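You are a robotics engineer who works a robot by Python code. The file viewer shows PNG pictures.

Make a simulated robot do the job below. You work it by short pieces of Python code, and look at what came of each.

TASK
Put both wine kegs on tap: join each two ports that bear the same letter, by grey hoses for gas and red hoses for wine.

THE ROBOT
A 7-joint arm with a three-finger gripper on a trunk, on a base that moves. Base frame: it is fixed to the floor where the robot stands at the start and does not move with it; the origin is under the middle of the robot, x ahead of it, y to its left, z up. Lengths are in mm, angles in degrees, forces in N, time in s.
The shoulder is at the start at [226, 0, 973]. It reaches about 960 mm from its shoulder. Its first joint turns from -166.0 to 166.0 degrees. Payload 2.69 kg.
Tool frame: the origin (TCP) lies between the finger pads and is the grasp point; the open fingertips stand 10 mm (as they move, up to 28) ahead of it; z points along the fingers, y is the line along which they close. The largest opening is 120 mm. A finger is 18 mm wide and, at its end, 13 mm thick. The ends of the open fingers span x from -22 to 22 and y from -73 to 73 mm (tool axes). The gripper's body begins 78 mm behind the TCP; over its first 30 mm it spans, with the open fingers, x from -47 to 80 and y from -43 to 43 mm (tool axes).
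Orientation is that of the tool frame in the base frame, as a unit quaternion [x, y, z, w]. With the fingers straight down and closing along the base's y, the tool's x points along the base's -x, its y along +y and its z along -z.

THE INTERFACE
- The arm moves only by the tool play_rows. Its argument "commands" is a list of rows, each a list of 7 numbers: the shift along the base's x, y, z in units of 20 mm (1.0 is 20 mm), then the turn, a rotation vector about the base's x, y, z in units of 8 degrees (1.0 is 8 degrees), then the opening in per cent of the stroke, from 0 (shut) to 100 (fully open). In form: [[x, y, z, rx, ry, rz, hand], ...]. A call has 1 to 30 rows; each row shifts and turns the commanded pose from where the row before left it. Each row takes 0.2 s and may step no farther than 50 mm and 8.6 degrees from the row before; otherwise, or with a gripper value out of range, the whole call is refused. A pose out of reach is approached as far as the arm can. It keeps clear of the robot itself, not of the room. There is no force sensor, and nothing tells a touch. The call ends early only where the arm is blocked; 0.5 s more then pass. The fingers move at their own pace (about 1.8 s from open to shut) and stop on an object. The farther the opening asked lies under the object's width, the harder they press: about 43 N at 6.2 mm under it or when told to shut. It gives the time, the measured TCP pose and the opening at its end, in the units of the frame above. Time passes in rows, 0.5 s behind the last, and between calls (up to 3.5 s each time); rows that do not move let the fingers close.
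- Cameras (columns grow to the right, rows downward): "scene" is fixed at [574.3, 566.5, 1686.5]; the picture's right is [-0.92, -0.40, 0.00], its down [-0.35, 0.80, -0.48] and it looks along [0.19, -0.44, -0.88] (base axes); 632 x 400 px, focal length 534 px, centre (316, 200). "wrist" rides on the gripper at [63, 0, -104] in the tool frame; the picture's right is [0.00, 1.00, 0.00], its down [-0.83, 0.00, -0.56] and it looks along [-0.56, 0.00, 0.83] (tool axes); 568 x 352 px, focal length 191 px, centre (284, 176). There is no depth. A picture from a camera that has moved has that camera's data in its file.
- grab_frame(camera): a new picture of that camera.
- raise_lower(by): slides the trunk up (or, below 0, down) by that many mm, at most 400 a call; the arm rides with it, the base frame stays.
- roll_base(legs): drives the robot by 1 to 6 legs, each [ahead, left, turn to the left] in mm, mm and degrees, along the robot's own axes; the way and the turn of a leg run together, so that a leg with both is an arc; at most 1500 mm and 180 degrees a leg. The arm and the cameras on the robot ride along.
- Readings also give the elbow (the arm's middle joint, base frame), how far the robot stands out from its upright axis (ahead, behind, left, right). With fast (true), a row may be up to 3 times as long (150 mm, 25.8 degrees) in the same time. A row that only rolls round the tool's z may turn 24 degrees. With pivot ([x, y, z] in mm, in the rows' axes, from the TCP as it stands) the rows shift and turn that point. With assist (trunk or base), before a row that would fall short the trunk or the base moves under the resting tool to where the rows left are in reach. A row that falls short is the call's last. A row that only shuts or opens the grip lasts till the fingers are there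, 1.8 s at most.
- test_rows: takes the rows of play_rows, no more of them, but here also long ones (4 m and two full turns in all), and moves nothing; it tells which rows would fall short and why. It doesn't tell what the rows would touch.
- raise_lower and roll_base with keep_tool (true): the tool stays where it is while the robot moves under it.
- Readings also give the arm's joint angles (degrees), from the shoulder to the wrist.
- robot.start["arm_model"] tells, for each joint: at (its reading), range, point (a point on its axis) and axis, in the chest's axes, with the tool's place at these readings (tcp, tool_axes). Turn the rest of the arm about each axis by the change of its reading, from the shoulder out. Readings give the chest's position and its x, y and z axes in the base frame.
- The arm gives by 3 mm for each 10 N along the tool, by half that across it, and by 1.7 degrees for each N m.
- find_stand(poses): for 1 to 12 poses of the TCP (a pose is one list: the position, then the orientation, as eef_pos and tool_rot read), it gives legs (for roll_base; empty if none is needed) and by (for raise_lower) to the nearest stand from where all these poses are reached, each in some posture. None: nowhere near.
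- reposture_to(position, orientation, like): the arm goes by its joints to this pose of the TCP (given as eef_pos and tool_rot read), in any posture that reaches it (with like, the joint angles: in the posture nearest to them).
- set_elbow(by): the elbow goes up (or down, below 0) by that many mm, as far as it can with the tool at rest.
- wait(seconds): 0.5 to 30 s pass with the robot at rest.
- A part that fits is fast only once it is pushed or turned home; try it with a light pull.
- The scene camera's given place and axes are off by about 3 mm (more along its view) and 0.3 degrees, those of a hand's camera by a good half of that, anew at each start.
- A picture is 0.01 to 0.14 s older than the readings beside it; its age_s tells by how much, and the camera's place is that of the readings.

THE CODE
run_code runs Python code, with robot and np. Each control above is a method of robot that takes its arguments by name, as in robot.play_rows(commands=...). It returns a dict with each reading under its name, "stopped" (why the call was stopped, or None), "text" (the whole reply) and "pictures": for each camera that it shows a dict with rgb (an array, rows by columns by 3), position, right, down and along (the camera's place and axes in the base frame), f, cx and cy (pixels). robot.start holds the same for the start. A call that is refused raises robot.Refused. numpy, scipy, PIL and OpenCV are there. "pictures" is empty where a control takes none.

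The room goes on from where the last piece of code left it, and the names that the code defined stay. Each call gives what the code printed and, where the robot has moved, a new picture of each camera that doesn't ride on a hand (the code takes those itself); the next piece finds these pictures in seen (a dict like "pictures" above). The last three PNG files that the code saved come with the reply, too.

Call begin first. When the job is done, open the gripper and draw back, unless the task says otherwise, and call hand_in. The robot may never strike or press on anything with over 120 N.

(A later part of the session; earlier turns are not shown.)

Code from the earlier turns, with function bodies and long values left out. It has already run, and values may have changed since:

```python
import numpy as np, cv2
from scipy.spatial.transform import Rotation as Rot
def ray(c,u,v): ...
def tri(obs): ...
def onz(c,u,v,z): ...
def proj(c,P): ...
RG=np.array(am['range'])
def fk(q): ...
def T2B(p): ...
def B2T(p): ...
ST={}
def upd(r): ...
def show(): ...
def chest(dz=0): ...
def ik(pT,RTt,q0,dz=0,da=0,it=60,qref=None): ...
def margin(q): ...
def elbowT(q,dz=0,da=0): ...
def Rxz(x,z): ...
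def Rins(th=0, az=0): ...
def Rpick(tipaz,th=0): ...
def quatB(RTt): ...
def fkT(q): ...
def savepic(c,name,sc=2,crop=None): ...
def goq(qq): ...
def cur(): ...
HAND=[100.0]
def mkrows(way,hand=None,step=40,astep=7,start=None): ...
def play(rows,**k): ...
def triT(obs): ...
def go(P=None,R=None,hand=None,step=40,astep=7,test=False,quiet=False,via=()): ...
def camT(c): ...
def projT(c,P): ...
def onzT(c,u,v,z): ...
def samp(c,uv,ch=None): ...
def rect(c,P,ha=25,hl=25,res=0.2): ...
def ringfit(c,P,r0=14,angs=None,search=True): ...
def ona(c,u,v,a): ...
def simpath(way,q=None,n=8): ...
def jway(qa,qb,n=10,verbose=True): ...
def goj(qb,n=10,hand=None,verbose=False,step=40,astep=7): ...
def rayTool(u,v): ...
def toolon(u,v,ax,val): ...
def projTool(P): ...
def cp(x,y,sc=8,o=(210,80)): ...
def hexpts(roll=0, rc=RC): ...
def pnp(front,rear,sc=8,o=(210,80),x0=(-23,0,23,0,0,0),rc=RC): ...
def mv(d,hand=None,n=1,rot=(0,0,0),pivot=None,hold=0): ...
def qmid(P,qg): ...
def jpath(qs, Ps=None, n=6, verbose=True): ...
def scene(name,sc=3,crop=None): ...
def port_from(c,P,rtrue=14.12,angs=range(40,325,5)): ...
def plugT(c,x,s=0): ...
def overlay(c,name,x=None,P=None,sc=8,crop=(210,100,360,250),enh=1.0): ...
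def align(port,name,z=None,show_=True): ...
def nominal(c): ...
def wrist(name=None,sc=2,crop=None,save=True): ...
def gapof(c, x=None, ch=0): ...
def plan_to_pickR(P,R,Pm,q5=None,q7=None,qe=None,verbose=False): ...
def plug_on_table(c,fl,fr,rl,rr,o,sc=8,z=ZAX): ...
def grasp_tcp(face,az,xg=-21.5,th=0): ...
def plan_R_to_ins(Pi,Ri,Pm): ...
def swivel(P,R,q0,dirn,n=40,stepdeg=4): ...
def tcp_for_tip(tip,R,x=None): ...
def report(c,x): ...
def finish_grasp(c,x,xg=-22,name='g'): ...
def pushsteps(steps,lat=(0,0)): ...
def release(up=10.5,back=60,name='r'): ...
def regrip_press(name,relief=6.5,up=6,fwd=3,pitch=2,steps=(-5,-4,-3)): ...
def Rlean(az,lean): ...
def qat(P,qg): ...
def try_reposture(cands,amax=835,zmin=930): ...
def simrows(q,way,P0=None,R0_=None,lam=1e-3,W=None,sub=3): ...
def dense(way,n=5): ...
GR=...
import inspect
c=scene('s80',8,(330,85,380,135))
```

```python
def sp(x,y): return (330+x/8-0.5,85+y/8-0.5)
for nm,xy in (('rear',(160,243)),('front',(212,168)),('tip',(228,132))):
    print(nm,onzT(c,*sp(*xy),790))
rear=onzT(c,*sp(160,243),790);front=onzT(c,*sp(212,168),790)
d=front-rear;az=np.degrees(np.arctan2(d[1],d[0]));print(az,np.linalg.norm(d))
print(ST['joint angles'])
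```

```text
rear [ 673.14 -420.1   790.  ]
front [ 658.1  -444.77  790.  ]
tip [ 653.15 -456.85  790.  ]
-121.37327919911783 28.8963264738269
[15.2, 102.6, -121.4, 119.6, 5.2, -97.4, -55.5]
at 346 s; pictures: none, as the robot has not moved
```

```python
face=np.array([658.1,-444.8,790.]);az=-121.4
P,R=grasp_tcp(face,az,xg=-22);print(P,R)
way=[((760,-22,880),Rins(0,0)),((750,-30,1030),Rins(0,0)),((760,-300,1030),Rins(4,0)),((780,-480,990),Rins(8,0)),((785,-490,940),Rins(8,0))]
qs=simrows(ST['joint angles'],dense(way,4))
for q in qs:
    p,_,pts=fkT(q);print(np.round(q),np.round(p),'elb',np.round(pts[3]),'wr',np.round(pts[5]))
for g in ([65,105,-100,85,-75,85,-80],[65,105,-100,85,75,-85,80],[40,105,-110,100,100,-80,-80],[40,105,-110,100,100,-80,100]):
    q,e=ik(P+[0,0,30],R,g,qref=np.array(g));print(np.round(q),e)
print(RG)
```

```text
[ 669.56 -426.02  809.  ] [[ 0.52  0.85  0.  ]
 [ 0.85 -0.52  0.  ]
 [ 0.    0.   -1.  ]]
[  15.  103. -122.  121.    5. -100.  -55.] [793. -22. 871.] elb [ 592. -320. 1084.] wr [557. -21. 883.]
[  14.  103. -122.  123.    4. -102.  -55.] [782. -22. 874.] elb [ 593. -318. 1084.] wr [546. -21. 882.]
[  14.  103. -122.  124.    3. -104.  -55.] [771. -22. 877.] elb [ 593. -315. 1084.] wr [535. -22. 881.]
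[  14.  103. -123.  126.    3. -107.  -55.] [760. -22. 880.] elb [ 594. -313. 1084.] wr [525. -22. 880.]
[  16.  107. -118.  129.    6. -106.  -57.] [758. -24. 917.] elb [ 586. -324. 1110.] wr [522. -24. 917.]
[  18.  110. -113.  131.   10. -105.  -59.] [755. -26. 955.] elb [ 576. -335. 1135.] wr [520. -26. 955.]
[  21.  114. -107.  132.   14. -103.  -61.] [753. -28. 992.] elb [ 565. -346. 1158.] wr [517. -28. 992.]
[  24.  117. -101.  133.   19. -101.  -63.] [ 750.  -30. 1030.] elb [ 551. -357. 1180.] wr [ 515.  -30. 1030.]
[ 38. 119. -99. 139.  17. -94. -62.] [ 753.  -97. 1030.] elb [ 513. -423. 1193.] wr [ 517.  -98. 1034.]
[ 52. 120. -98. 144.  13. -85. -62.] [ 755. -165. 1030.] elb [ 458. -482. 1202.] wr [ 520. -165. 1038.]
[ 67. 121. -96. 145.   8. -73. -61.] [ 758. -232. 1030.] elb [ 391. -527. 1206.] wr [ 522. -233. 1042.]
[ 81. 120. -95. 144.   3. -60. -61.] [ 760. -300. 1030.] elb [ 323. -556. 1203.] wr [ 525. -300. 1046.]
[ 87. 118. -97. 142.  -2. -51. -60.] [ 765. -345. 1020.] elb [ 290. -569. 1191.] wr [ 531. -345. 1040.]
[ 92. 116. -99. 138.  -6. -43. -60.] [ 770. -390. 1010.] elb [ 262. -579. 1177.] wr [ 536. -390. 1035.]
[  95.  114. -100.  133.  -10.  -35.  -60.] [ 775. -435. 1000.] elb [ 241. -586. 1162.] wr [ 541. -435. 1029.]
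[  98.  111. -101.  128.  -14.  -27.  -59.] [ 780. -480.  990.] elb [ 225. -593. 1145.] wr [ 547. -480. 1023.]
[  97.  109. -102.  127.  -15.  -28.  -60.] [ 781. -483.  977.] elb [ 227. -597. 1133.] wr [ 548. -483. 1010.]
[  97.  107. -103.  127.  -17.  -28.  -61.] [ 783. -485.  965.] elb [ 229. -600. 1120.] wr [ 549. -485.  998.]
[  96.  105. -105.  126.  -18.  -28.  -61.] [ 784. -488.  952.] elb [ 231. -604. 1108.] wr [ 551. -488.  985.]
[  96.  103. -106.  125.  -20.  -28.  -61.] [ 785. -490.  940.] elb [ 232. -607. 1095.] wr [ 552. -490.  973.]
[ 77. 113. -98. 111. -71.  75. -29.] 4.82446107771299e-16
[ 77. 105. -93. 111. 103. -82. 153.] 1.0070475462509268e-15
[  77.   92.  -83.  111.   94.  -95. -172.] 0.5715149018982014
[  75.  119. -103.  111.  114.  -69.  149.] 1.0619380853380468e-15
[[-164.  164.]
 [ -66.  124.]
 [-147.  147.]
 [   2.  147.]
 [-164.  164.]
 [-115.  115.]
 [-172.  172.]]
at 346 s; pictures: none, as the robot has not moved
```

```python
for z in (800,850,900,950):
    print(z,[np.round(onzT(c,u,v,z)).tolist() for u,v in ((236,260),(250,220),(275,195),(300,178),(325,148))])
HAND[0]=31
go((765,-22,880),Rins(0,0),step=25,quiet=True)
go((795,-300,1035),Rins(4,0),via=[((765,-30,1035),Rins(0,0))],step=35,test=True)
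```

```text
800 [[893.0, -92.0, 800.0], [871.0, -171.0, 800.0], [825.0, -224.0, 800.0], [778.0, -261.0, 800.0], [727.0, -330.0, 800.0]]
850 [[885.0, -71.0, 850.0], [865.0, -146.0, 850.0], [822.0, -196.0, 850.0], [777.0, -230.0, 850.0], [729.0, -296.0, 850.0]]
900 [[877.0, -50.0, 900.0], [858.0, -121.0, 900.0], [818.0, -167.0, 900.0], [775.0, -200.0, 900.0], [731.0, -261.0, 900.0]]
950 [[870.0, -29.0, 950.0], [852.0, -95.0, 950.0], [814.0, -139.0, 950.0], [774.0, -170.0, 950.0], [732.0, -227.0, 950.0]]
t 350.0 tcpT [ 795.72 -300.78 1033.7 ] x [0.069, -0.001, 0.998] z [0.998, -0.004, -0.069] gap 37.0 
 q [77.1, 107.9, -91.8, 138.1, 6.7, -58.4, -75.6] elbowT [ 348.24 -581.61 1135.5 ] base [119.3, -222.6, 23.3] chestz 1023.7
at 350 s; pictures: scene
```

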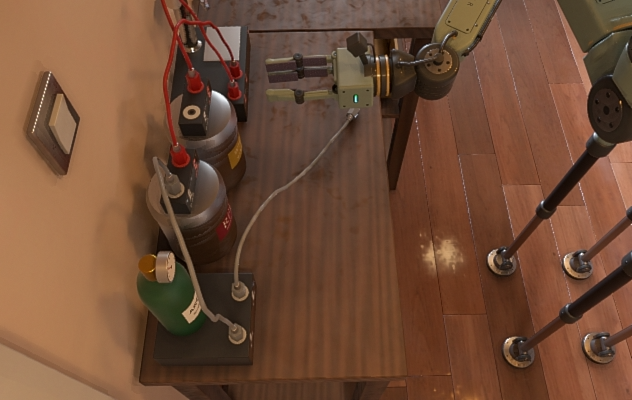

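```python
go((785,-490,950),Rins(8,0),via=[((795,-480,1000),Rins(8,0))],step=30,test=True)
Ph=P+[0,0,100]
w=plan_to_pickR(Ph,R,(790,-490,960),q7=-60,verbose=True)
rows=mkrows(w,step=35,astep=8);print(len(rows))
qs=simrows(ST['joint angles'],w)
for q in qs: print(np.round(q))
print(robot.test_rows(commands=rows[:30])['text'])
```

```text
t 352.2 tcpT [ 784.46 -489.48  951.1 ] x [0.136, 0.001, 0.991] z [0.991, 0.007, -0.136] gap 37.0 
 q [98.5, 95.9, -100.0, 125.6, -7.3, -25.4, -79.4] elbowT [ 214.84 -612.56 1054.5 ] base [119.3, -222.6, 23.3] chestz 1023.7
[ 99.  96. -99. 124.  -7. -19. -75.] [ 786. -490.  953.] z [0.99, 0.07, -0.14] x [0.15, -0.08, 0.99] elb [ 214. -611. 1056.] wr [ 553. -506.  986.]
[ 99.  96. -99. 121.  -7. -13. -70.] [ 787. -490.  955.] z [0.98, 0.13, -0.15] x [0.17, -0.15, 0.97] elb [ 213. -611. 1058.] wr [ 557. -521.  991.]
[ 99.  96. -98. 119.  -7.  -6. -65.] [ 789. -490.  958.] z [0.97, 0.2, -0.16] x [0.2, -0.22, 0.95] elb [ 213. -611. 1059.] wr [ 561. -536.  995.]
[ 99.  97. -98. 116.  -7.   0. -60.] [ 790. -490.  960.] z [0.95, 0.26, -0.17] x [0.25, -0.29, 0.92] elb [ 214. -611. 1060.] wr [ 566. -551. 1000.]
[100. 100. -98. 114. -14.  10. -57.] [ 775. -482.  954.] z [0.9, 0.36, -0.25] x [0.32, -0.16, 0.93] elb [ 210. -608. 1080.] wr [ 563. -567. 1013.]
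[100. 103. -98. 113. -21.  19. -53.] [ 760. -474.  947.] z [0.82, 0.44, -0.36] x [0.41, -0.01, 0.91] elb [ 212. -604. 1103.] wr [ 566. -577. 1033.]
[ 99. 107. -97. 111. -28.  29. -50.] [ 745. -466.  941.] z [0.72, 0.48, -0.5] x [0.49, 0.16, 0.86] elb [ 220. -598. 1125.] wr [ 575. -579. 1058.]
[ 96. 111. -96. 109. -34.  39. -47.] [ 730. -458.  934.] z [0.6, 0.48, -0.65] x [0.55, 0.34, 0.76] elb [ 234. -592. 1148.] wr [ 589. -570. 1086.]
[ 93. 114. -94. 108. -41.  48. -43.] [ 715. -450.  928.] z [0.45, 0.42, -0.79] x [0.6, 0.51, 0.62] elb [ 253. -583. 1170.] wr [ 609. -550. 1113.]
[ 89. 118. -94. 107. -48.  58. -40.] [ 700. -442.  922.] z [0.29, 0.32, -0.9] x [0.61, 0.67, 0.43] elb [ 278. -572. 1188.] wr [ 631. -517. 1134.]
[ 84. 120. -93. 108. -55.  68. -36.] [ 685. -434.  915.] z [0.14, 0.17, -0.98] x [0.58, 0.78, 0.22] elb [ 306. -561. 1200.] wr [ 653. -475. 1145.]
[ 78. 121. -94. 109. -62.  78. -33.] [ 670. -426.  909.] z [0.0, 0.0, -1.0] x [0.52, 0.85, -0.0] elb [ 336. -551. 1205.] wr [ 670. -426. 1144.]
20
[ 99.  95. -99. 124.  -5. -19. -77.]
[100.  95. -98. 121.  -3. -13. -75.]
[ 99.  96. -98. 119.  -0.  -6. -73.]
[ 99.  97. -98. 116.   3.   0. -70.]
[  99.  102. -100.  114.    1.    9.  -71.]
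[  99.  109. -102.  113.   -0.   18.  -71.]
[  97.  117. -104.  111.   -3.   26.  -70.]
[  93.  124. -107.  109.   -7.   34.  -68.]
[  91.  124. -103.  108.  -25.   43.  -56.]
[ 88. 124. -99. 107. -40.  53. -46.]
[ 83. 124. -97. 108. -50.  64. -39.]
[ 78. 124. -96. 109. -59.  75. -35.]
would fall short: row 16 (row 16: the arm would meet the robot's body; short by 5.0 mm and 4.0 degrees; another posture of the arm reaches the last pose; with assist the robot looks for a place from which the rows are in reach)
at 352 s; pictures: scene
```

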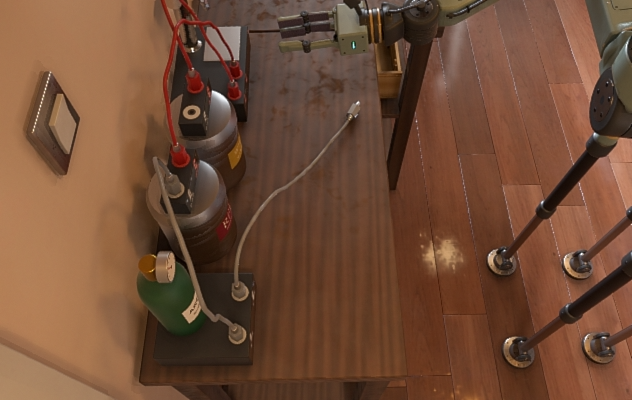

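```python
def plan2(P,R,Pm,q5,q7,qref=(75,105,-98,100,-75,78,-29)):
    qc=np.array(ST['joint angles'])
    qp,e=ik(P,R,list(qref),qref=np.array(qref,float))
    g=qc.copy();g[5]=0;g[4]=q5;g[6]=q7
    qm=qmid(Pm,g)
    return jpath([qc,qm],n=4,verbose=False)+jpath([qm,qp],n=8,verbose=False)
for dz,Pm,q5,q7 in ((60,(790,-490,940),-7,-60),(60,(790,-490,930),-30,-45),(60,(780,-480,920),-45,-35),(50,(780,-480,900),-45,-35)):
    w=plan2(P+[0,0,dz],R,Pm,q5,q7);rows=mkrows(w,step=35,astep=8)
    qs=simrows(ST['joint angles'],w)
    print(dz,Pm,q5,q7,len(rows),'max q2',qs[:,1].max(),np.round(qs[-1]),robot.test_rows(commands=rows[:30])['text'][:150])
```

```text
60 (790, -490, 940) -7 -60 20 max q2 124.0 [  76.  124. -102.  111.  -60.   69.  -34.] every row is in reach
60 (790, -490, 930) -30 -45 20 max q2 124.0 [  76.  124. -102.  111.  -60.   69.  -34.] every row is in reach
60 (780, -480, 920) -45 -35 20 max q2 124.0 [  76.  124. -102.  111.  -60.   69.  -34.] would fall short: row 12 (row 12: the arm would meet the robot's body; short by 4.0 mm and 3.0 degrees; another posture of the arm reaches the last po
50 (780, -480, 900) -45 -35 20 max q2 124.0 [  75.  124. -104.  111.  -61.   67.  -34.] would fall short: row 12 (row 12: the arm would meet the robot's body; short by 8.0 mm and 6.0 degrees; another posture of the arm reaches the last po
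at 352 s; pictures: scene
```

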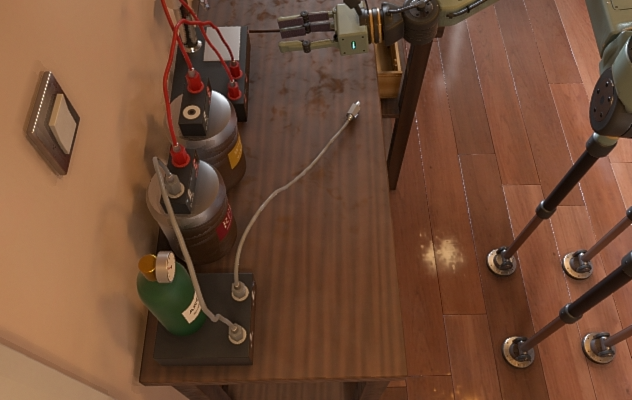

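```python
w=plan2(P+[0,0,60],R,(790,-490,940),-7,-60);rows=mkrows(w,step=35,astep=8)
r=play(rows);show()
go(P+[0,0,32],R,step=15,test=True)
c=wrist('w80',2)
```

```text
t 357.3 tcpT [ 668.74 -427.22  869.9 ] x [0.522, 0.853, -0.004] z [0.004, -0.007, -1.0] gap 37.0 
 q [77.7, 110.9, -92.2, 110.9, -71.4, 80.8, -28.3] elbowT [ 341.85 -576.07 1150.7 ] base [119.3, -222.6, 23.3] chestz 1023.4
t 358.1 tcpT [ 669.58 -425.62  839.7 ] x [0.518, 0.855, -0.005] z [-0.008, -0.0, -1.0] gap 37.0 
 q [76.9, 105.7, -93.1, 111.0, -76.1, 81.9, -27.1] elbowT [ 348.81 -583.73 1120.7 ] base [119.3, -222.6, 23.3] chestz 1023.0
at 358 s; pictures: scene, w80.png
```

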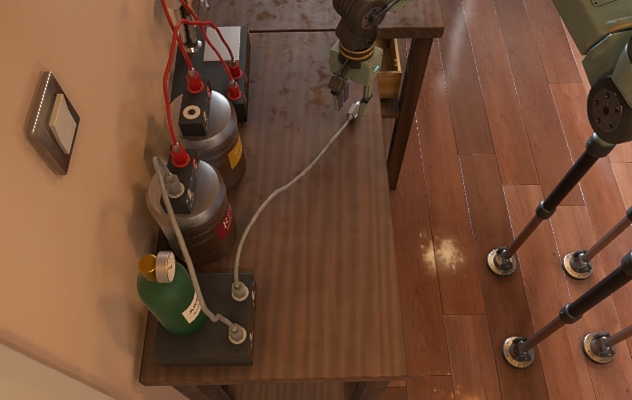

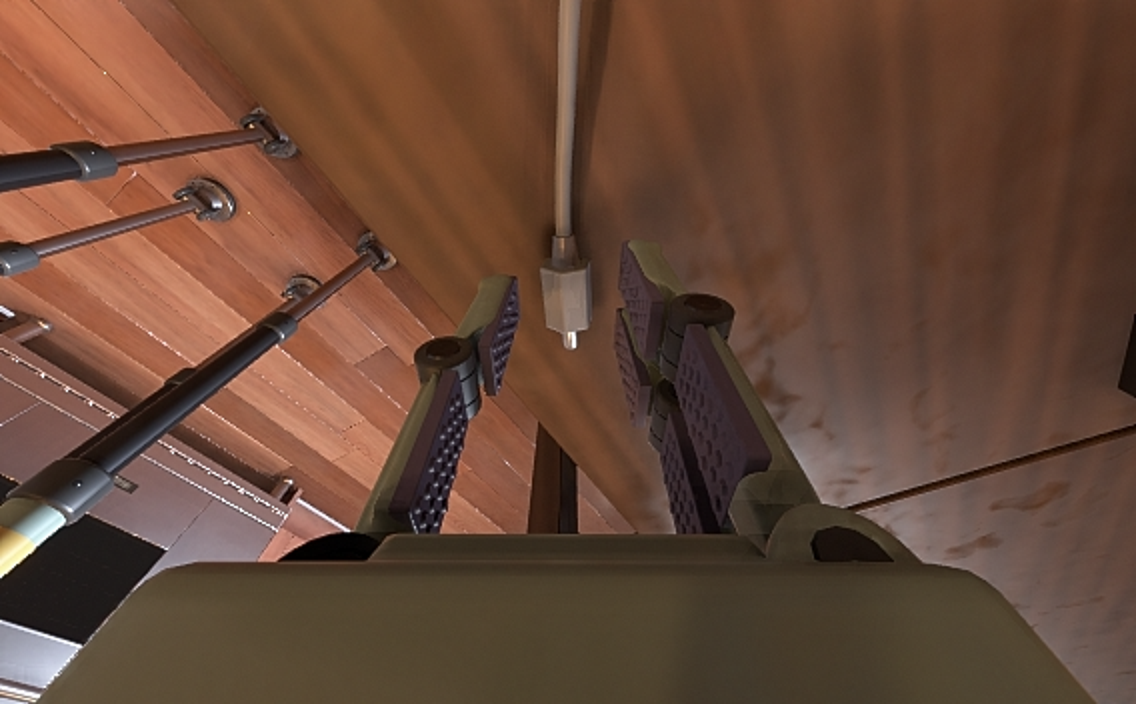

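```python
go(P+[0,0,11],R,step=10)
c=wrist('w81',8,(210,80,360,230))
print(GR)
```

```text
t 358.9 tcpT [ 669.54 -424.73  821.  ] x [0.521, 0.854, 0.003] z [0.004, 0.001, -1.0] gap 37.0 
 q [76.9, 104.4, -95.0, 111.8, -78.3, 80.0, -26.4] elbowT [ 349.34 -586.94 1111.4 ] base [119.3, -222.6, 23.3] chestz 1023.0
[-22.44  -0.18  20.82   0.41  -0.49   0.26]
at 359 s; pictures: scene, w81.png
```

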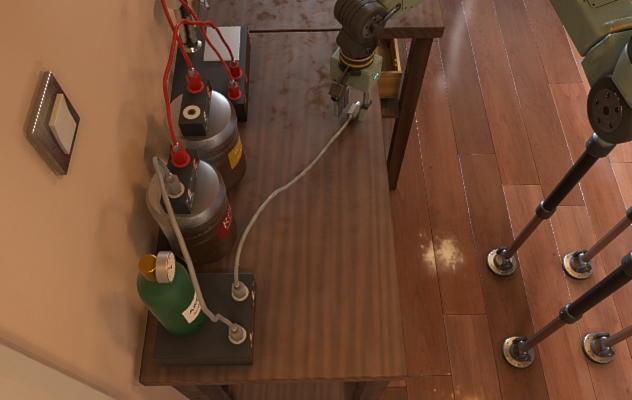

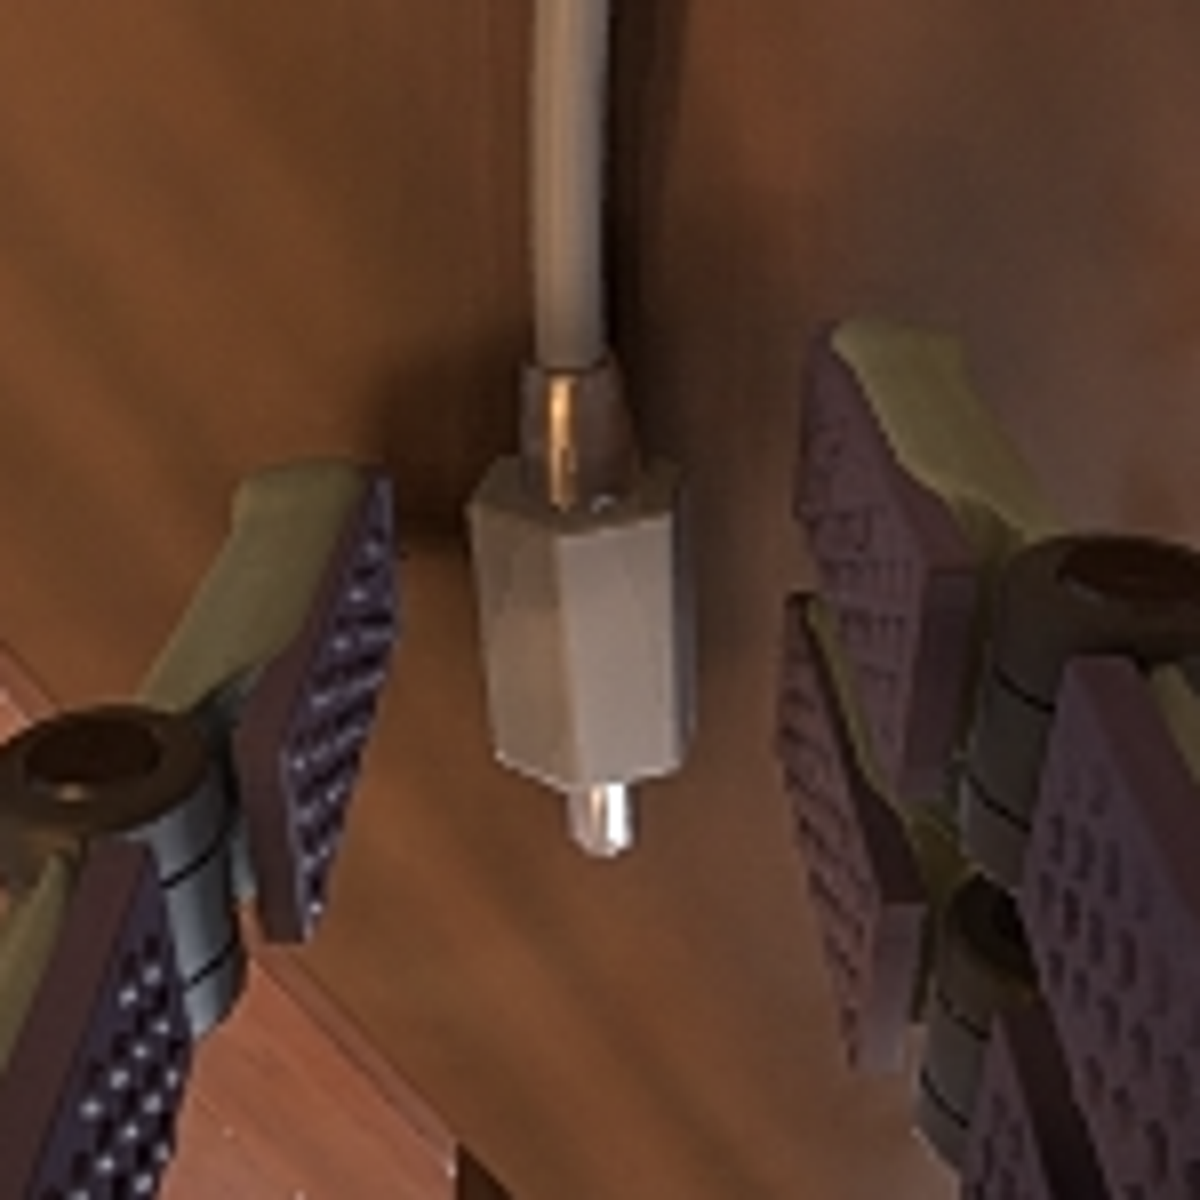

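```python
x,e=pnp({0:(497,758),1:(578,790),2:(678,770)},{0:(470,510),1:(555,535),2:(672,515),3:(686,468)},x0=(-20,0,30,20,0,0));print(x,e);report(c,x)
overlay(c,'o81',x,None,sc=8,crop=(245,110,335,200),enh=0.7)
```

```text
[-24.75   0.54  33.23  19.03  -1.82  -3.14] 0.16015548022476034
face [ 657.25 -446.1   787.7 ] tip az -118.0 rear-up pitch -1.1 roll 19.0
at 359 s; pictures: o81.png
```

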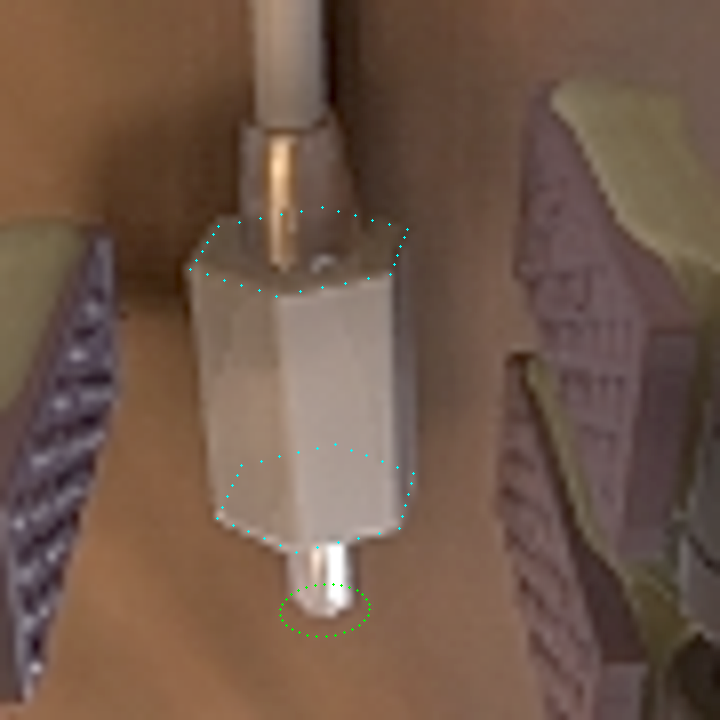

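```python
o=B2T(c['position']);f,ax=plugT(c,x);m=f+ax*14;m=o+(m-o)*(790.3-o[2])/(m[2]-o[2]);ah=ax*[1,1,0];ah/=np.linalg.norm(ah);f=m-ah*14
R=Rpick(-118.3,0);P=f-R@np.array([-22,0,19.]);P[2]=806.3;print(f,P)
go(P+[0,0,12],R,step=10,quiet=True)
P0,_=cur();mv(P-P0,n=4,hold=2)
mv((0,0,0),hand=0,hold=2)
wrist('g8a',6,(210,80,360,230))
mv((0,0,25),n=5,hold=2)
c=wrist('g8',8,(210,80,360,230))
```

```text
[ 658.04 -444.79  790.3 ] [ 668.47 -425.42  806.3 ]
asked [ -1.27   0.82 -10.9 ] got [-2.5  -0.18 -8.9 ] tcp [ 667.24 -426.43  808.3 ] x [0.476, 0.879, 0.001] z [0.002, 0.001, -1.0] gap 37.0 chestz 1023.1
asked [0. 0. 0.] got [-0.01  0.22 -0.3 ] tcp [ 667.23 -426.2   808.  ] x [0.476, 0.879, 0.0] z [0.0, 0.0, -1.0] gap 21.6 chestz 1023.0
asked [ 0.  0. 25.] got [-1.37  0.84 23.6 ] tcp [ 665.85 -425.36  831.6 ] x [0.476, 0.879, 0.0] z [0.0, 0.0, -1.0] gap 21.6 chestz 1023.0
at 364 s; pictures: scene, g8a.png, g8.png
```

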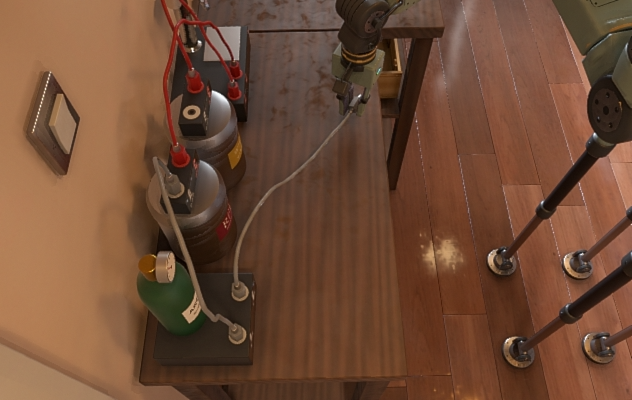

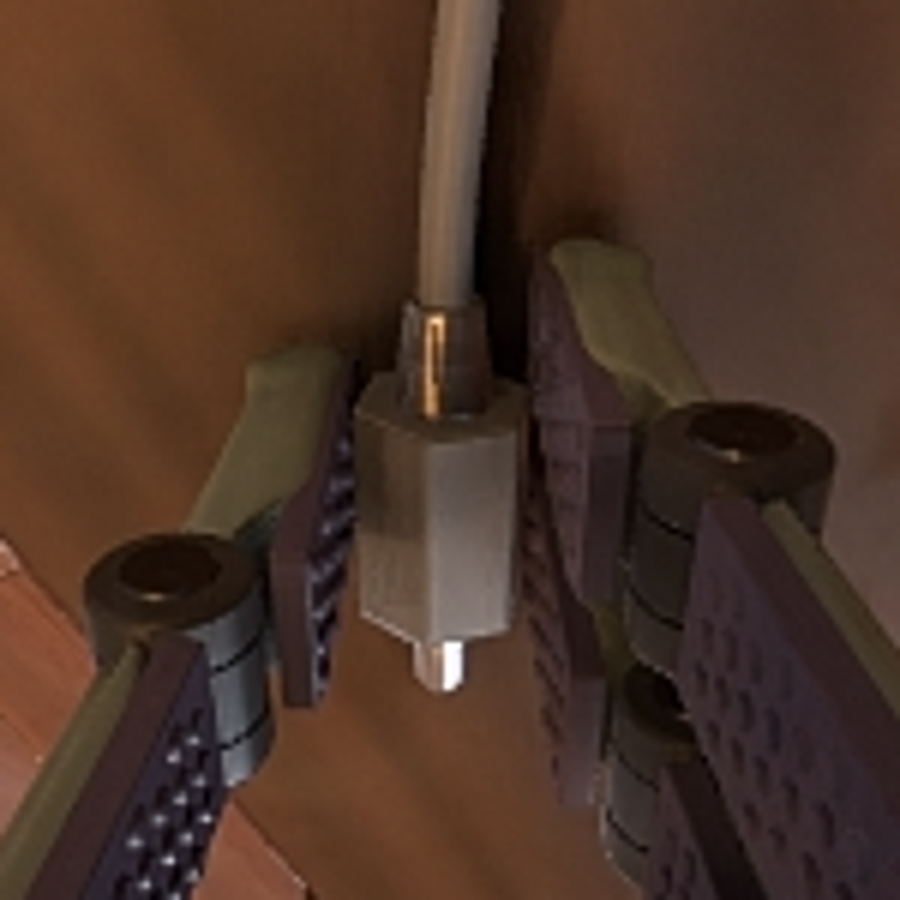

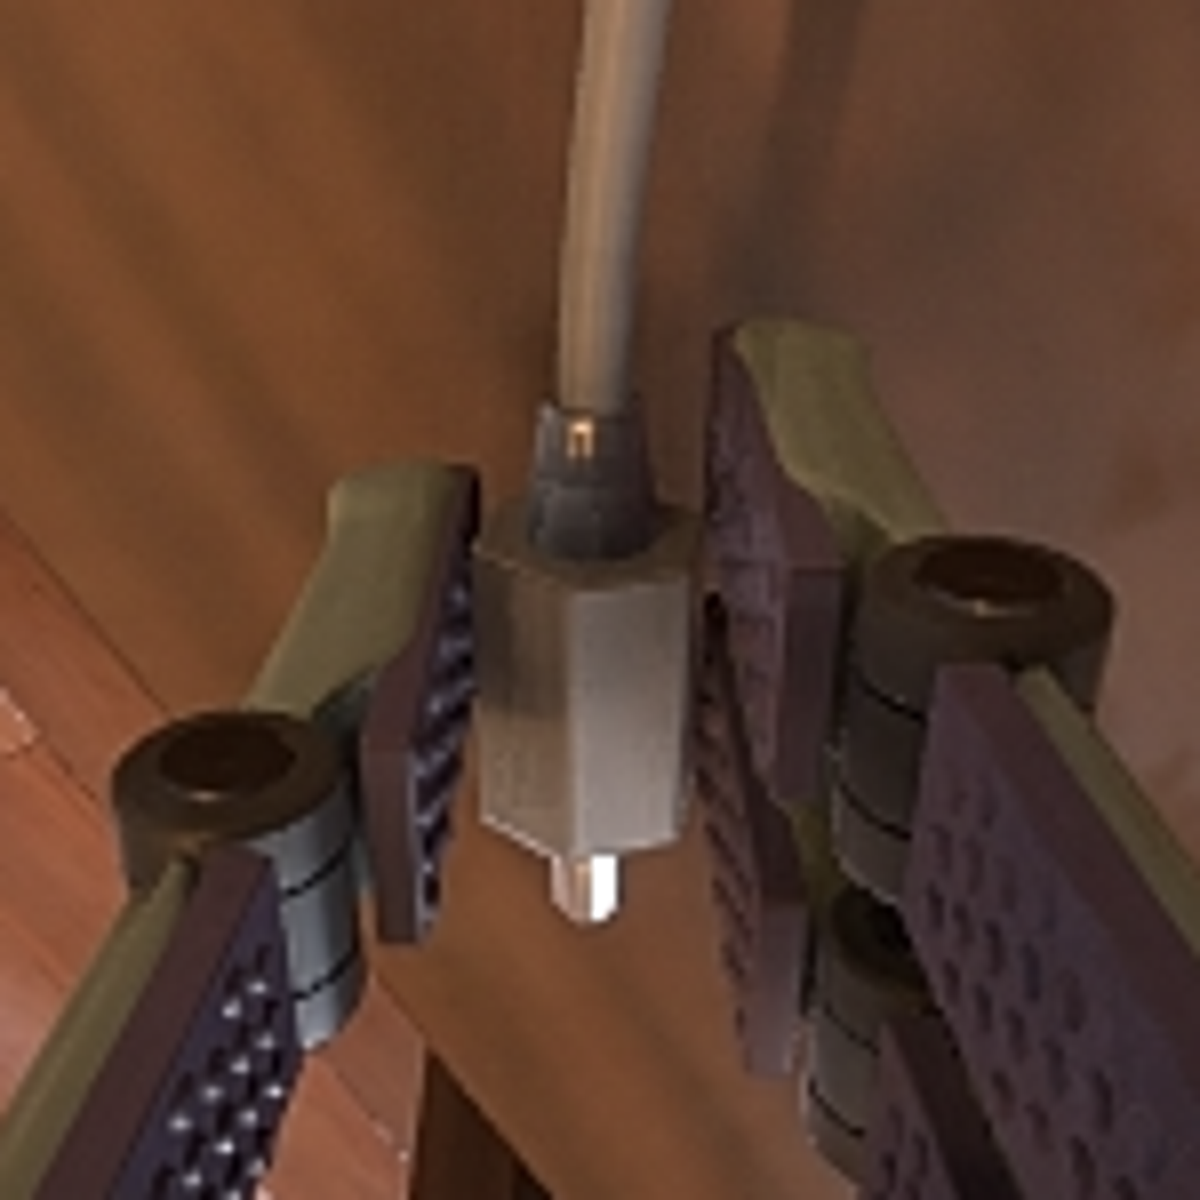

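```python
GRold=GR.copy()
GR,e=pnp({0:(481,820),1:(578,866),2:(680,840)},{0:(474,555),1:(574,598),2:(688,578),3:(702,520)},x0=(-22,0,21,20,0,0));print(GR,e);report(c,GR)
overlay(c,'o82',GR,None,sc=8,crop=(245,115,335,205),enh=0.7)
# plan the way back
qc=np.array(ST['joint angles']);print(qc)
print(np.linalg.norm(plugT(c,GR,45)[0]-np.array([879,-22,885])))
```

```text
[-23.94  -0.3   20.48  22.13   0.     0.39] 0.34837222865192935
face [ 654.18 -446.27  811.12] tip az -118.8 rear-up pitch -0.1 roll 22.1
[ 77.5 105.1 -93.7 112.1 -77.3  81.  -29.5]
441.39291743790415
at 364 s; pictures: o82.png
```

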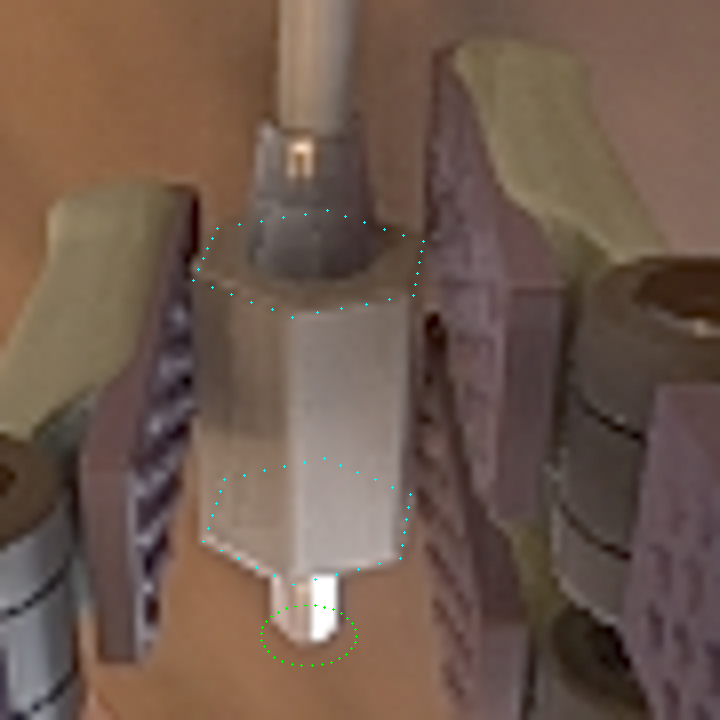

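```python
go((715,-375,875),R,step=20,test=True)
qa=qat((805,-310,960),[78,110,-102,115,-30,14,-50])
w=jpath([ST['joint angles'],qa],n=8)
rows=mkrows(w,step=25,astep=6.5);print(len(rows))
qs=simrows(ST['joint angles'],w)
for q in qs: print(np.round(q))
print(robot.test_rows(commands=rows[:30])['text'])
```

```text
t 365.6 tcpT [ 717.92 -377.38  874.3 ] x [0.476, 0.879, 0.0] z [0.0, 0.0, -1.0] gap 21.6 
 q [66.8, 107.7, -91.1, 104.1, -73.0, 84.7, -26.3] elbowT [ 404.63 -556.78 1134.1 ] base [119.3, -222.6, 23.3] chestz 1023.0
[ 70. 109. -91. 104. -68.  76. -29.] [ 728. -367.  884.] z [0.09, 0.13, -0.99] x [0.48, 0.86, 0.16] elb [ 386. -562. 1142.] wr [ 707. -398. 1117.]
[ 73. 111. -92. 105. -62.  67. -32.] [ 739. -359.  895.] z [0.18, 0.25, -0.95] x [0.48, 0.82, 0.31] elb [ 368. -566. 1149.] wr [ 697. -418. 1119.]
[ 76. 111. -92. 106. -57.  58. -35.] [ 750. -351.  906.] z [0.27, 0.36, -0.89] x [0.46, 0.76, 0.45] elb [ 352. -571. 1153.] wr [ 685. -435. 1116.]
[ 78. 112. -93. 108. -52.  49. -38.] [ 761. -343.  917.] z [0.37, 0.45, -0.82] x [0.44, 0.69, 0.58] elb [ 339. -575. 1155.] wr [ 674. -448. 1109.]
[ 80. 112. -94. 109. -46.  41. -41.] [ 772. -334.  928.] z [0.46, 0.51, -0.72] x [0.41, 0.6, 0.69] elb [ 328. -578. 1155.] wr [ 664. -455. 1098.]
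[ 81. 112. -96. 111. -41.  32. -44.] [ 783. -326.  938.] z [0.54, 0.56, -0.63] x [0.38, 0.5, 0.78] elb [ 321. -580. 1154.] wr [ 655. -457. 1086.]
[ 82. 112. -97. 113. -35.  23. -47.] [ 794. -318.  949.] z [0.62, 0.57, -0.53] x [0.34, 0.41, 0.85] elb [ 318. -581. 1153.] wr [ 647. -453. 1074.]
[ 82. 112. -98. 115. -30.  14. -50.] [ 805. -310.  960.] z [0.7, 0.57, -0.44] x [0.3, 0.32, 0.9] elb [ 318. -581. 1152.] wr [ 641. -444. 1063.]
16
[ 70. 105. -88. 104. -72.  80. -28.]
[ 73. 101. -84. 105. -71.  76. -28.]
[ 75.  98. -82. 106. -70.  71. -28.]
[ 77.  94. -80. 108. -70.  65. -28.]
[ 79.  90. -79. 109. -71.  59. -26.]
[ 80.  87. -78. 111. -73.  53. -24.]
[ 81.  85. -79. 113. -77.  46. -20.]
[ 81.  83. -79. 115. -82.  39. -14.]
every row is in reach
at 366 s; pictures: scene
```

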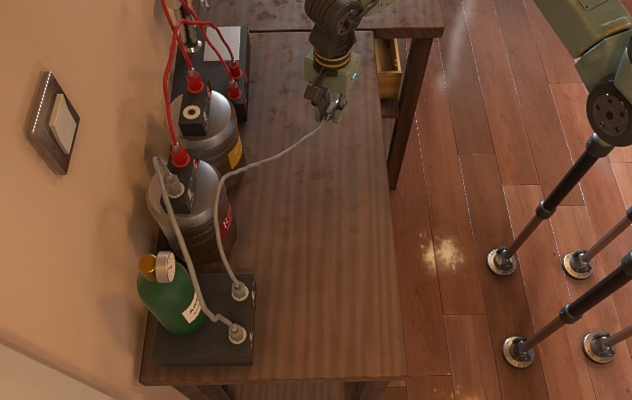

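```python
def dense2(way,P0,R0_,n=5):
    out=[]
    for P1,R1 in way:
        P1=np.array(P1,float);rv=Rot.from_matrix(R1@R0_.T).as_rotvec()
        for t in np.linspace(0,1,n+1)[1:]: out.append((P0+(P1-P0)*t,Rot.from_rotvec(rv*t).as_matrix()@R0_))
        P0,R0_=P1,R1
    return out
w2=dense2([((805,-280,1000),Rins(-5,45)),((815,-250,1010),Rins(-5,5)),((880,-277,1050),Rins(0,0))],*w[-1],n=6)
qs=simrows(ST['joint angles'],w+w2)
for q,(p,_) in zip(qs,w+w2): print(np.round(q),np.round(p))
```

```text
[ 70. 105. -88. 104. -72.  80. -28.] [ 728. -367.  884.]
[ 73. 101. -84. 105. -71.  76. -28.] [ 739. -359.  895.]
[ 75.  98. -82. 106. -70.  71. -28.] [ 750. -351.  906.]
[ 77.  94. -80. 108. -70.  65. -28.] [ 761. -343.  917.]
[ 79.  90. -79. 109. -71.  59. -26.] [ 772. -334.  928.]
[ 80.  87. -78. 111. -73.  53. -24.] [ 783. -326.  938.]
[ 81.  85. -79. 113. -77.  46. -20.] [ 794. -318.  949.]
[ 81.  83. -79. 115. -82.  39. -14.] [ 805. -310.  960.]
[ 82.  79. -79. 116. -81.  36. -17.] [ 805. -305.  967.]
[ 82.  75. -78. 116. -80.  34. -21.] [ 805. -300.  973.]
[ 82.  71. -78. 116. -78.  32. -25.] [ 805. -295.  980.]
[ 82.  66. -76. 116. -75.  31. -30.] [ 805. -290.  987.]
[ 81.  61. -75. 116. -73.  31. -35.] [ 805. -285.  993.]
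[ 79.  56. -73. 115. -70.  30. -41.] [ 805. -280. 1000.]
[ 82.  63. -81. 120. -85.  17. -23.] [ 807. -275. 1002.]
[  81.   58.  -79.  125. -120.   21.    7.] [ 808. -270. 1003.]
[  77.   48.  -73.  129. -138.   32.   15.] [ 810. -265. 1005.]
[  72.   41.  -70.  132. -152.   41.   20.] [ 812. -260. 1007.]
[  65.   35.  -66.  134. -164.   48.   23.] [ 813. -255. 1008.]
[  46.   24.  -48.  135. -164.   55.   15.] [ 815. -250. 1010.]
[  33.   23.  -34.  134. -164.   58.   10.] [ 826. -254. 1017.]
[  26.   24.  -25.  132. -164.   60.    7.] [ 837. -259. 1023.]
[  21.   26.  -20.  130. -164.   61.    6.] [ 848. -264. 1030.]
[  19.   29.  -19.  128. -164.   63.    6.] [ 858. -268. 1037.]
[  21.   31.  -20.  126. -164.   64.    8.] [ 869. -272. 1043.]
[  25.   35.  -26.  124. -164.   65.   12.] [ 880. -277. 1050.]
at 366 s; pictures: none, as the robot has not moved
```

```python
r=play(rows);show()
c=wrist('w83',1)
```

```text
t 369.3 tcpT [ 804.36 -308.1   959.9 ] x [0.304, 0.318, 0.898] z [0.701, 0.564, -0.437] gap 21.6 
 q [81.3, 83.3, -79.6, 116.1, -83.2, 38.6, -12.3] elbowT [ 323.91 -602.08  988.5 ] base [119.3, -222.6, 23.3] chestz 1023.0
at 369 s; pictures: scene, w83.png
```

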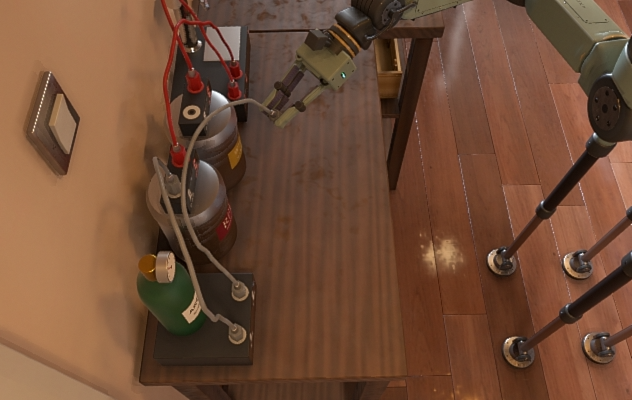

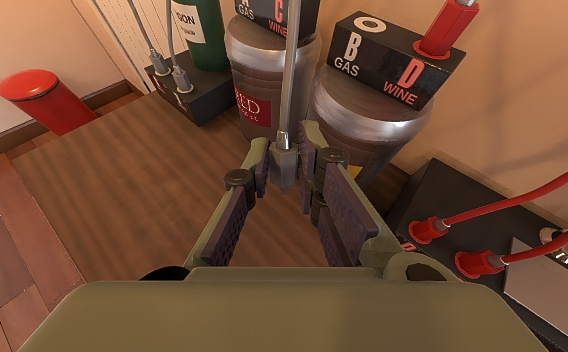

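```python
P0,R0_=cur()
def tryit(q0,way,n=6,pr=True):
    w2=dense2(way,P0,R0_,n=n);qs=simrows(q0,w2,P0,R0_)
    if pr:
        for q,(p,_) in zip(qs,w2): print(np.round(q),np.round(p))
    return qs
qa,e=ik(P0,R0_,[82,112,-98,115,-30,14,-50],qref=np.array([82,112,-98,115,-30,14,-50.]));print(qa,e,fkT(qa)[2][3])
tryit(qa,[((805,-290,980),Rins(12,15)),((810,-280,1010),Rins(0,0)),((880,-277,1050),Rins(0,0))]);
```

```text
[ 81.86 112.32 -98.2  115.89 -29.96  13.12 -49.72] 1.4470531637680248e-15 [ 318.37 -579.75 1155.01]
[  82.  115. -100.  119.  -29.    5.  -47.] [ 804. -305.  963.]
[  82.  117. -101.  122.  -28.   -3.  -46.] [ 805. -302.  967.]
[  81.  120. -103.  125.  -25.  -11.  -44.] [ 805. -299.  970.]
[  80.  123. -105.  128.  -22.  -19.  -44.] [ 805. -296.  973.]
[  78.  124. -106.  130.  -18.  -27.  -45.] [ 805. -293.  977.]
[  77.  124. -106.  133.  -13.  -34.  -47.] [ 805. -290.  980.]
[  75.  124. -106.  134.  -11.  -39.  -48.] [ 806. -288.  985.]
[  74.  124. -106.  134.  -10.  -45.  -49.] [ 807. -287.  990.]
[  72.  124. -107.  135.   -9.  -50.  -50.] [ 808. -285.  995.]
[  70.  124. -107.  136.   -7.  -55.  -50.] [ 808. -283. 1000.]
[  68.  123. -107.  136.   -6.  -60.  -51.] [ 809. -282. 1005.]
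[  66.  122. -108.  136.   -5.  -66.  -52.] [ 810. -280. 1010.]
[  65.  123. -107.  134.   -4.  -64.  -52.] [ 822. -280. 1017.]
[  64.  123. -107.  132.   -3.  -63.  -52.] [ 833. -279. 1023.]
[  64.  124. -107.  130.   -2.  -61.  -52.] [ 845. -278. 1030.]
[  63.  124. -106.  128.   -1.  -59.  -52.] [ 857. -278. 1037.]
[  62.  124. -106.  125.    0.  -58.  -53.] [ 868. -278. 1043.]
[  61.  124. -106.  123.    1.  -56.  -53.] [ 880. -277. 1050.]
at 369 s; pictures: none, as the robot has not moved
```

```python
for q2,g in ((103,[82,103,-92,116,-60,20,-25]),(107,[82,107,-95,116,-50,16,-33])):
    from scipy.optimize import least_squares as ls
    def res(q):
        p,R_,_=fkT(q);return np.r_[(p-P0)/100,Rot.from_matrix(R_@R0_.T).as_rotvec(),(q[1]-q2)*0.01]
    qa=ls(res,np.array(g,float)).x;print('start',np.round(qa),fkT(qa)[2][3])
    for way in ([((805,-295,975),Rins(15,20)),((810,-280,1010),Rins(0,0)),((880,-277,1050),Rins(0,0))],[((805,-295,975),Rins(8,25)),((810,-280,1010),Rins(0,0)),((880,-277,1050),Rins(0,0))]):
        tryit(qa,way,n=4);print()
```

```text
start [ 83. 103. -92. 116. -59.  20. -26.] [ 315.44 -596.86 1102.72]
[ 83. 111. -97. 120. -61.   7. -17.] [ 805. -305.  964.]
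[  80.  124. -106.  123.  -57.  -10.  -12.] [ 805. -302.  967.]
[  79.  124. -107.  127.  -35.  -17.  -29.] [ 805. -298.  971.]
[  79.  124. -106.  130.  -21.  -25.  -41.] [ 805. -295.  975.]
[  77.  124. -106.  132.  -14.  -35.  -47.] [ 806. -291.  984.]
[  74.  124. -106.  134.  -10.  -45.  -49.] [ 808. -288.  992.]
[  70.  124. -107.  136.   -8.  -55.  -50.] [ 809. -284. 1001.]
[  66.  123. -108.  136.   -5.  -66.  -52.] [ 810. -280. 1010.]
[  65.  123. -107.  133.   -3.  -63.  -52.] [ 828. -279. 1020.]
[  63.  124. -107.  130.   -2.  -61.  -52.] [ 845. -278. 1030.]
[  62.  124. -106.  127.   -0.  -59.  -53.] [ 862. -278. 1040.]
[  61.  124. -106.  123.    1.  -56.  -53.] [ 880. -277. 1050.]

[ 83. 107. -96. 119. -61.   9. -21.] [ 805. -305.  964.]
[  83.  114. -102.  122.  -60.   -6.  -17.] [ 805. -302.  967.]
[  80.  120. -108.  125.  -54.  -19.  -18.] [ 805. -298.  971.]
[  78.  122. -111.  128.  -47.  -29.  -22.] [ 805. -295.  975.]
[  76.  124. -111.  131.  -32.  -38.  -32.] [ 806. -291.  984.]
[  73.  124. -110.  134.  -21.  -46.  -41.] [ 808. -288.  992.]
[  70.  124. -109.  135.  -12.  -56.  -47.] [ 809. -284. 1001.]
[  65.  124. -109.  136.   -5.  -66.  -50.] [ 810. -280. 1010.]
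[  64.  124. -108.  133.   -4.  -63.  -51.] [ 828. -279. 1020.]
[  63.  124. -107.  130.   -2.  -61.  -52.] [ 845. -278. 1030.]
[  62.  124. -106.  127.   -0.  -59.  -53.] [ 862. -278. 1040.]
[  61.  124. -106.  123.    1.  -56.  -53.] [ 880. -277. 1050.]

start [ 82. 107. -95. 116. -49.  17. -34.] [ 316.12 -590.64 1125.5 ]
[ 83. 113. -99. 120. -49.   5. -28.] [ 805. -305.  964.]
[  81.  121. -104.  123.  -46.   -7.  -24.] [ 805. -302.  967.]
[  79.  124. -107.  127.  -34.  -17.  -30.] [ 805. -298.  971.]
[  79.  124. -106.  130.  -21.  -25.  -41.] [ 805. -295.  975.]
[  77.  124. -106.  132.  -14.  -35.  -47.] [ 806. -291.  984.]
[  74.  124. -106.  134.  -10.  -45.  -49.] [ 808. -288.  992.]
[  70.  124. -107.  136.   -8.  -55.  -50.] [ 809. -284. 1001.]
[  66.  123. -108.  136.   -5.  -66.  -52.] [ 810. -280. 1010.]
[  65.  123. -107.  133.   -3.  -63.  -52.] [ 828. -279. 1020.]
[  63.  124. -107.  130.   -2.  -61.  -52.] [ 845. -278. 1030.]
[  62.  124. -106.  127.   -0.  -59.  -53.] [ 862. -278. 1040.]
[  61.  124. -106.  123.    1.  -56.  -53.] [ 880. -277. 1050.]

[ 83. 109. -97. 119. -50.   7. -31.] [ 805. -305.  964.]
[  83.  112. -101.  122.  -49.   -4.  -29.] [ 805. -302.  967.]
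[  82.  115. -104.  125.  -46.  -15.  -29.] [ 805. -298.  971.]
[  80.  117. -107.  128.  -42.  -25.  -31.] [ 805. -295.  975.]
[  76.  123. -110.  131.  -32.  -37.  -35.] [ 806. -291.  984.]
[  73.  124. -110.  134.  -21.  -46.  -41.] [ 808. -288.  992.]
[  70.  124. -109.  135.  -12.  -56.  -47.] [ 809. -284. 1001.]
[  65.  124. -109.  136.   -5.  -66.  -50.] [ 810. -280. 1010.]
[  64.  124. -108.  133.   -4.  -63.  -51.] [ 828. -279. 1020.]
[  63.  124. -107.  130.   -2.  -61.  -52.] [ 845. -278. 1030.]
[  62.  124. -106.  127.   -0.  -59.  -53.] [ 862. -278. 1040.]
[  61.  124. -106.  123.    1.  -56.  -53.] [ 880. -277. 1050.]
at 369 s; pictures: none, as the robot has not moved
```

```python
r=upd(robot.set_elbow(by=145));show()
P0,R0_=cur()
for way in ([((805,-295,975),Rins(3,28)),((810,-280,1010),Rins(-3,0)),((880,-277,1050),Rins(0,0))],[((805,-295,975),Rins(8,25)),((810,-280,1010),Rins(0,0)),((880,-277,1050),Rins(0,0))]):
    tryit(ST['joint angles'],way,n=4);print(robot.test_rows(commands=mkrows(way,step=20,astep=6)[:30])['text'])
```

```text
t 370.8 tcpT [ 804.42 -308.46  959.6 ] x [0.304, 0.32, 0.898] z [0.702, 0.562, -0.438] gap 21.6 
 q [82.5, 106.8, -94.6, 116.1, -49.9, 16.6, -32.7] elbowT [ 315.41 -589.34 1124.9 ] base [119.3, -222.6, 23.3] chestz 1024.0
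[ 84. 106. -97. 119. -51.   8. -31.] [ 805. -305.  963.]
[ 84. 106. -99. 122. -52.  -2. -31.] [ 805. -302.  967.]
[  83.  106. -102.  124.  -51.  -12.  -32.] [ 805. -298.  971.]
[  83.  105. -104.  126.  -50.  -21.  -34.] [ 805. -295.  975.]
[  79.  113. -108.  130.  -37.  -35.  -39.] [ 806. -291.  984.]
[  75.  117. -109.  133.  -27.  -47.  -44.] [ 808. -288.  992.]
[  70.  119. -110.  135.  -18.  -58.  -48.] [ 809. -284. 1001.]
[  65.  120. -109.  136.  -10.  -69.  -52.] [ 810. -280. 1010.]
[  64.  121. -108.  133.   -7.  -66.  -52.] [ 828. -279. 1020.]
[  63.  122. -107.  130.   -4.  -63.  -52.] [ 845. -278. 1030.]
[  62.  123. -106.  127.   -2.  -60.  -53.] [ 862. -278. 1040.]
[  61.  124. -106.  123.    1.  -57.  -54.] [ 880. -277. 1050.]
every row is in reach
[ 83. 109. -97. 119. -51.   7. -30.] [ 805. -305.  963.]
[  83.  113. -101.  123.  -50.   -5.  -28.] [ 805. -302.  967.]
[  82.  116. -105.  125.  -47.  -16.  -28.] [ 805. -298.  971.]
[  80.  117. -108.  128.  -42.  -26.  -30.] [ 805. -295.  975.]
[  76.  123. -111.  131.  -32.  -37.  -34.] [ 806. -291.  984.]
[  73.  124. -110.  134.  -21.  -46.  -41.] [ 808. -288.  992.]
[  70.  124. -109.  135.  -12.  -56.  -47.] [ 809. -284. 1001.]
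[  65.  124. -109.  136.   -5.  -66.  -50.] [ 810. -280. 1010.]
[  64.  124. -108.  133.   -4.  -64.  -51.] [ 828. -279. 1020.]
[  63.  124. -107.  130.   -2.  -61.  -52.] [ 845. -278. 1030.]
[  62.  124. -106.  127.   -0.  -59.  -52.] [ 862. -278. 1040.]
[  60.  124. -106.  123.    1.  -57.  -53.] [ 880. -277. 1050.]
every row is in reach
at 371 s; pictures: scene
```

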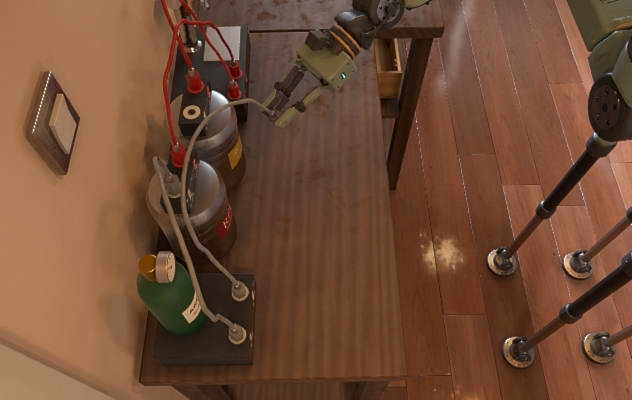

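```python
go((810,-280,1010),Rins(-3,0),via=[((805,-295,975),Rins(3,28))],step=20,astep=5.5)
r=upd(robot.set_elbow(by=-70));show()
c=wrist('w84',2)
```

```text
t 373.5 tcpT [ 807.42 -278.85 1010.  ] x [-0.052, 0.005, 0.999] z [0.999, 0.008, 0.052] gap 21.6 
 q [69.5, 107.2, -102.1, 136.4, -9.6, -66.1, -66.2] elbowT [ 387.86 -569.05 1124.8 ] base [119.3, -222.6, 23.3] chestz 1023.4
t 374.4 tcpT [ 807.63 -278.62 1010.5 ] x [-0.052, 0.005, 0.999] z [0.999, 0.008, 0.052] gap 21.6 
 q [71.3, 97.4, -97.6, 136.3, -9.0, -64.3, -77.0] elbowT [ 386.83 -583.19 1066.6 ] base [119.3, -222.6, 23.3] chestz 1022.9
at 374 s; pictures: scene, w84.png
```

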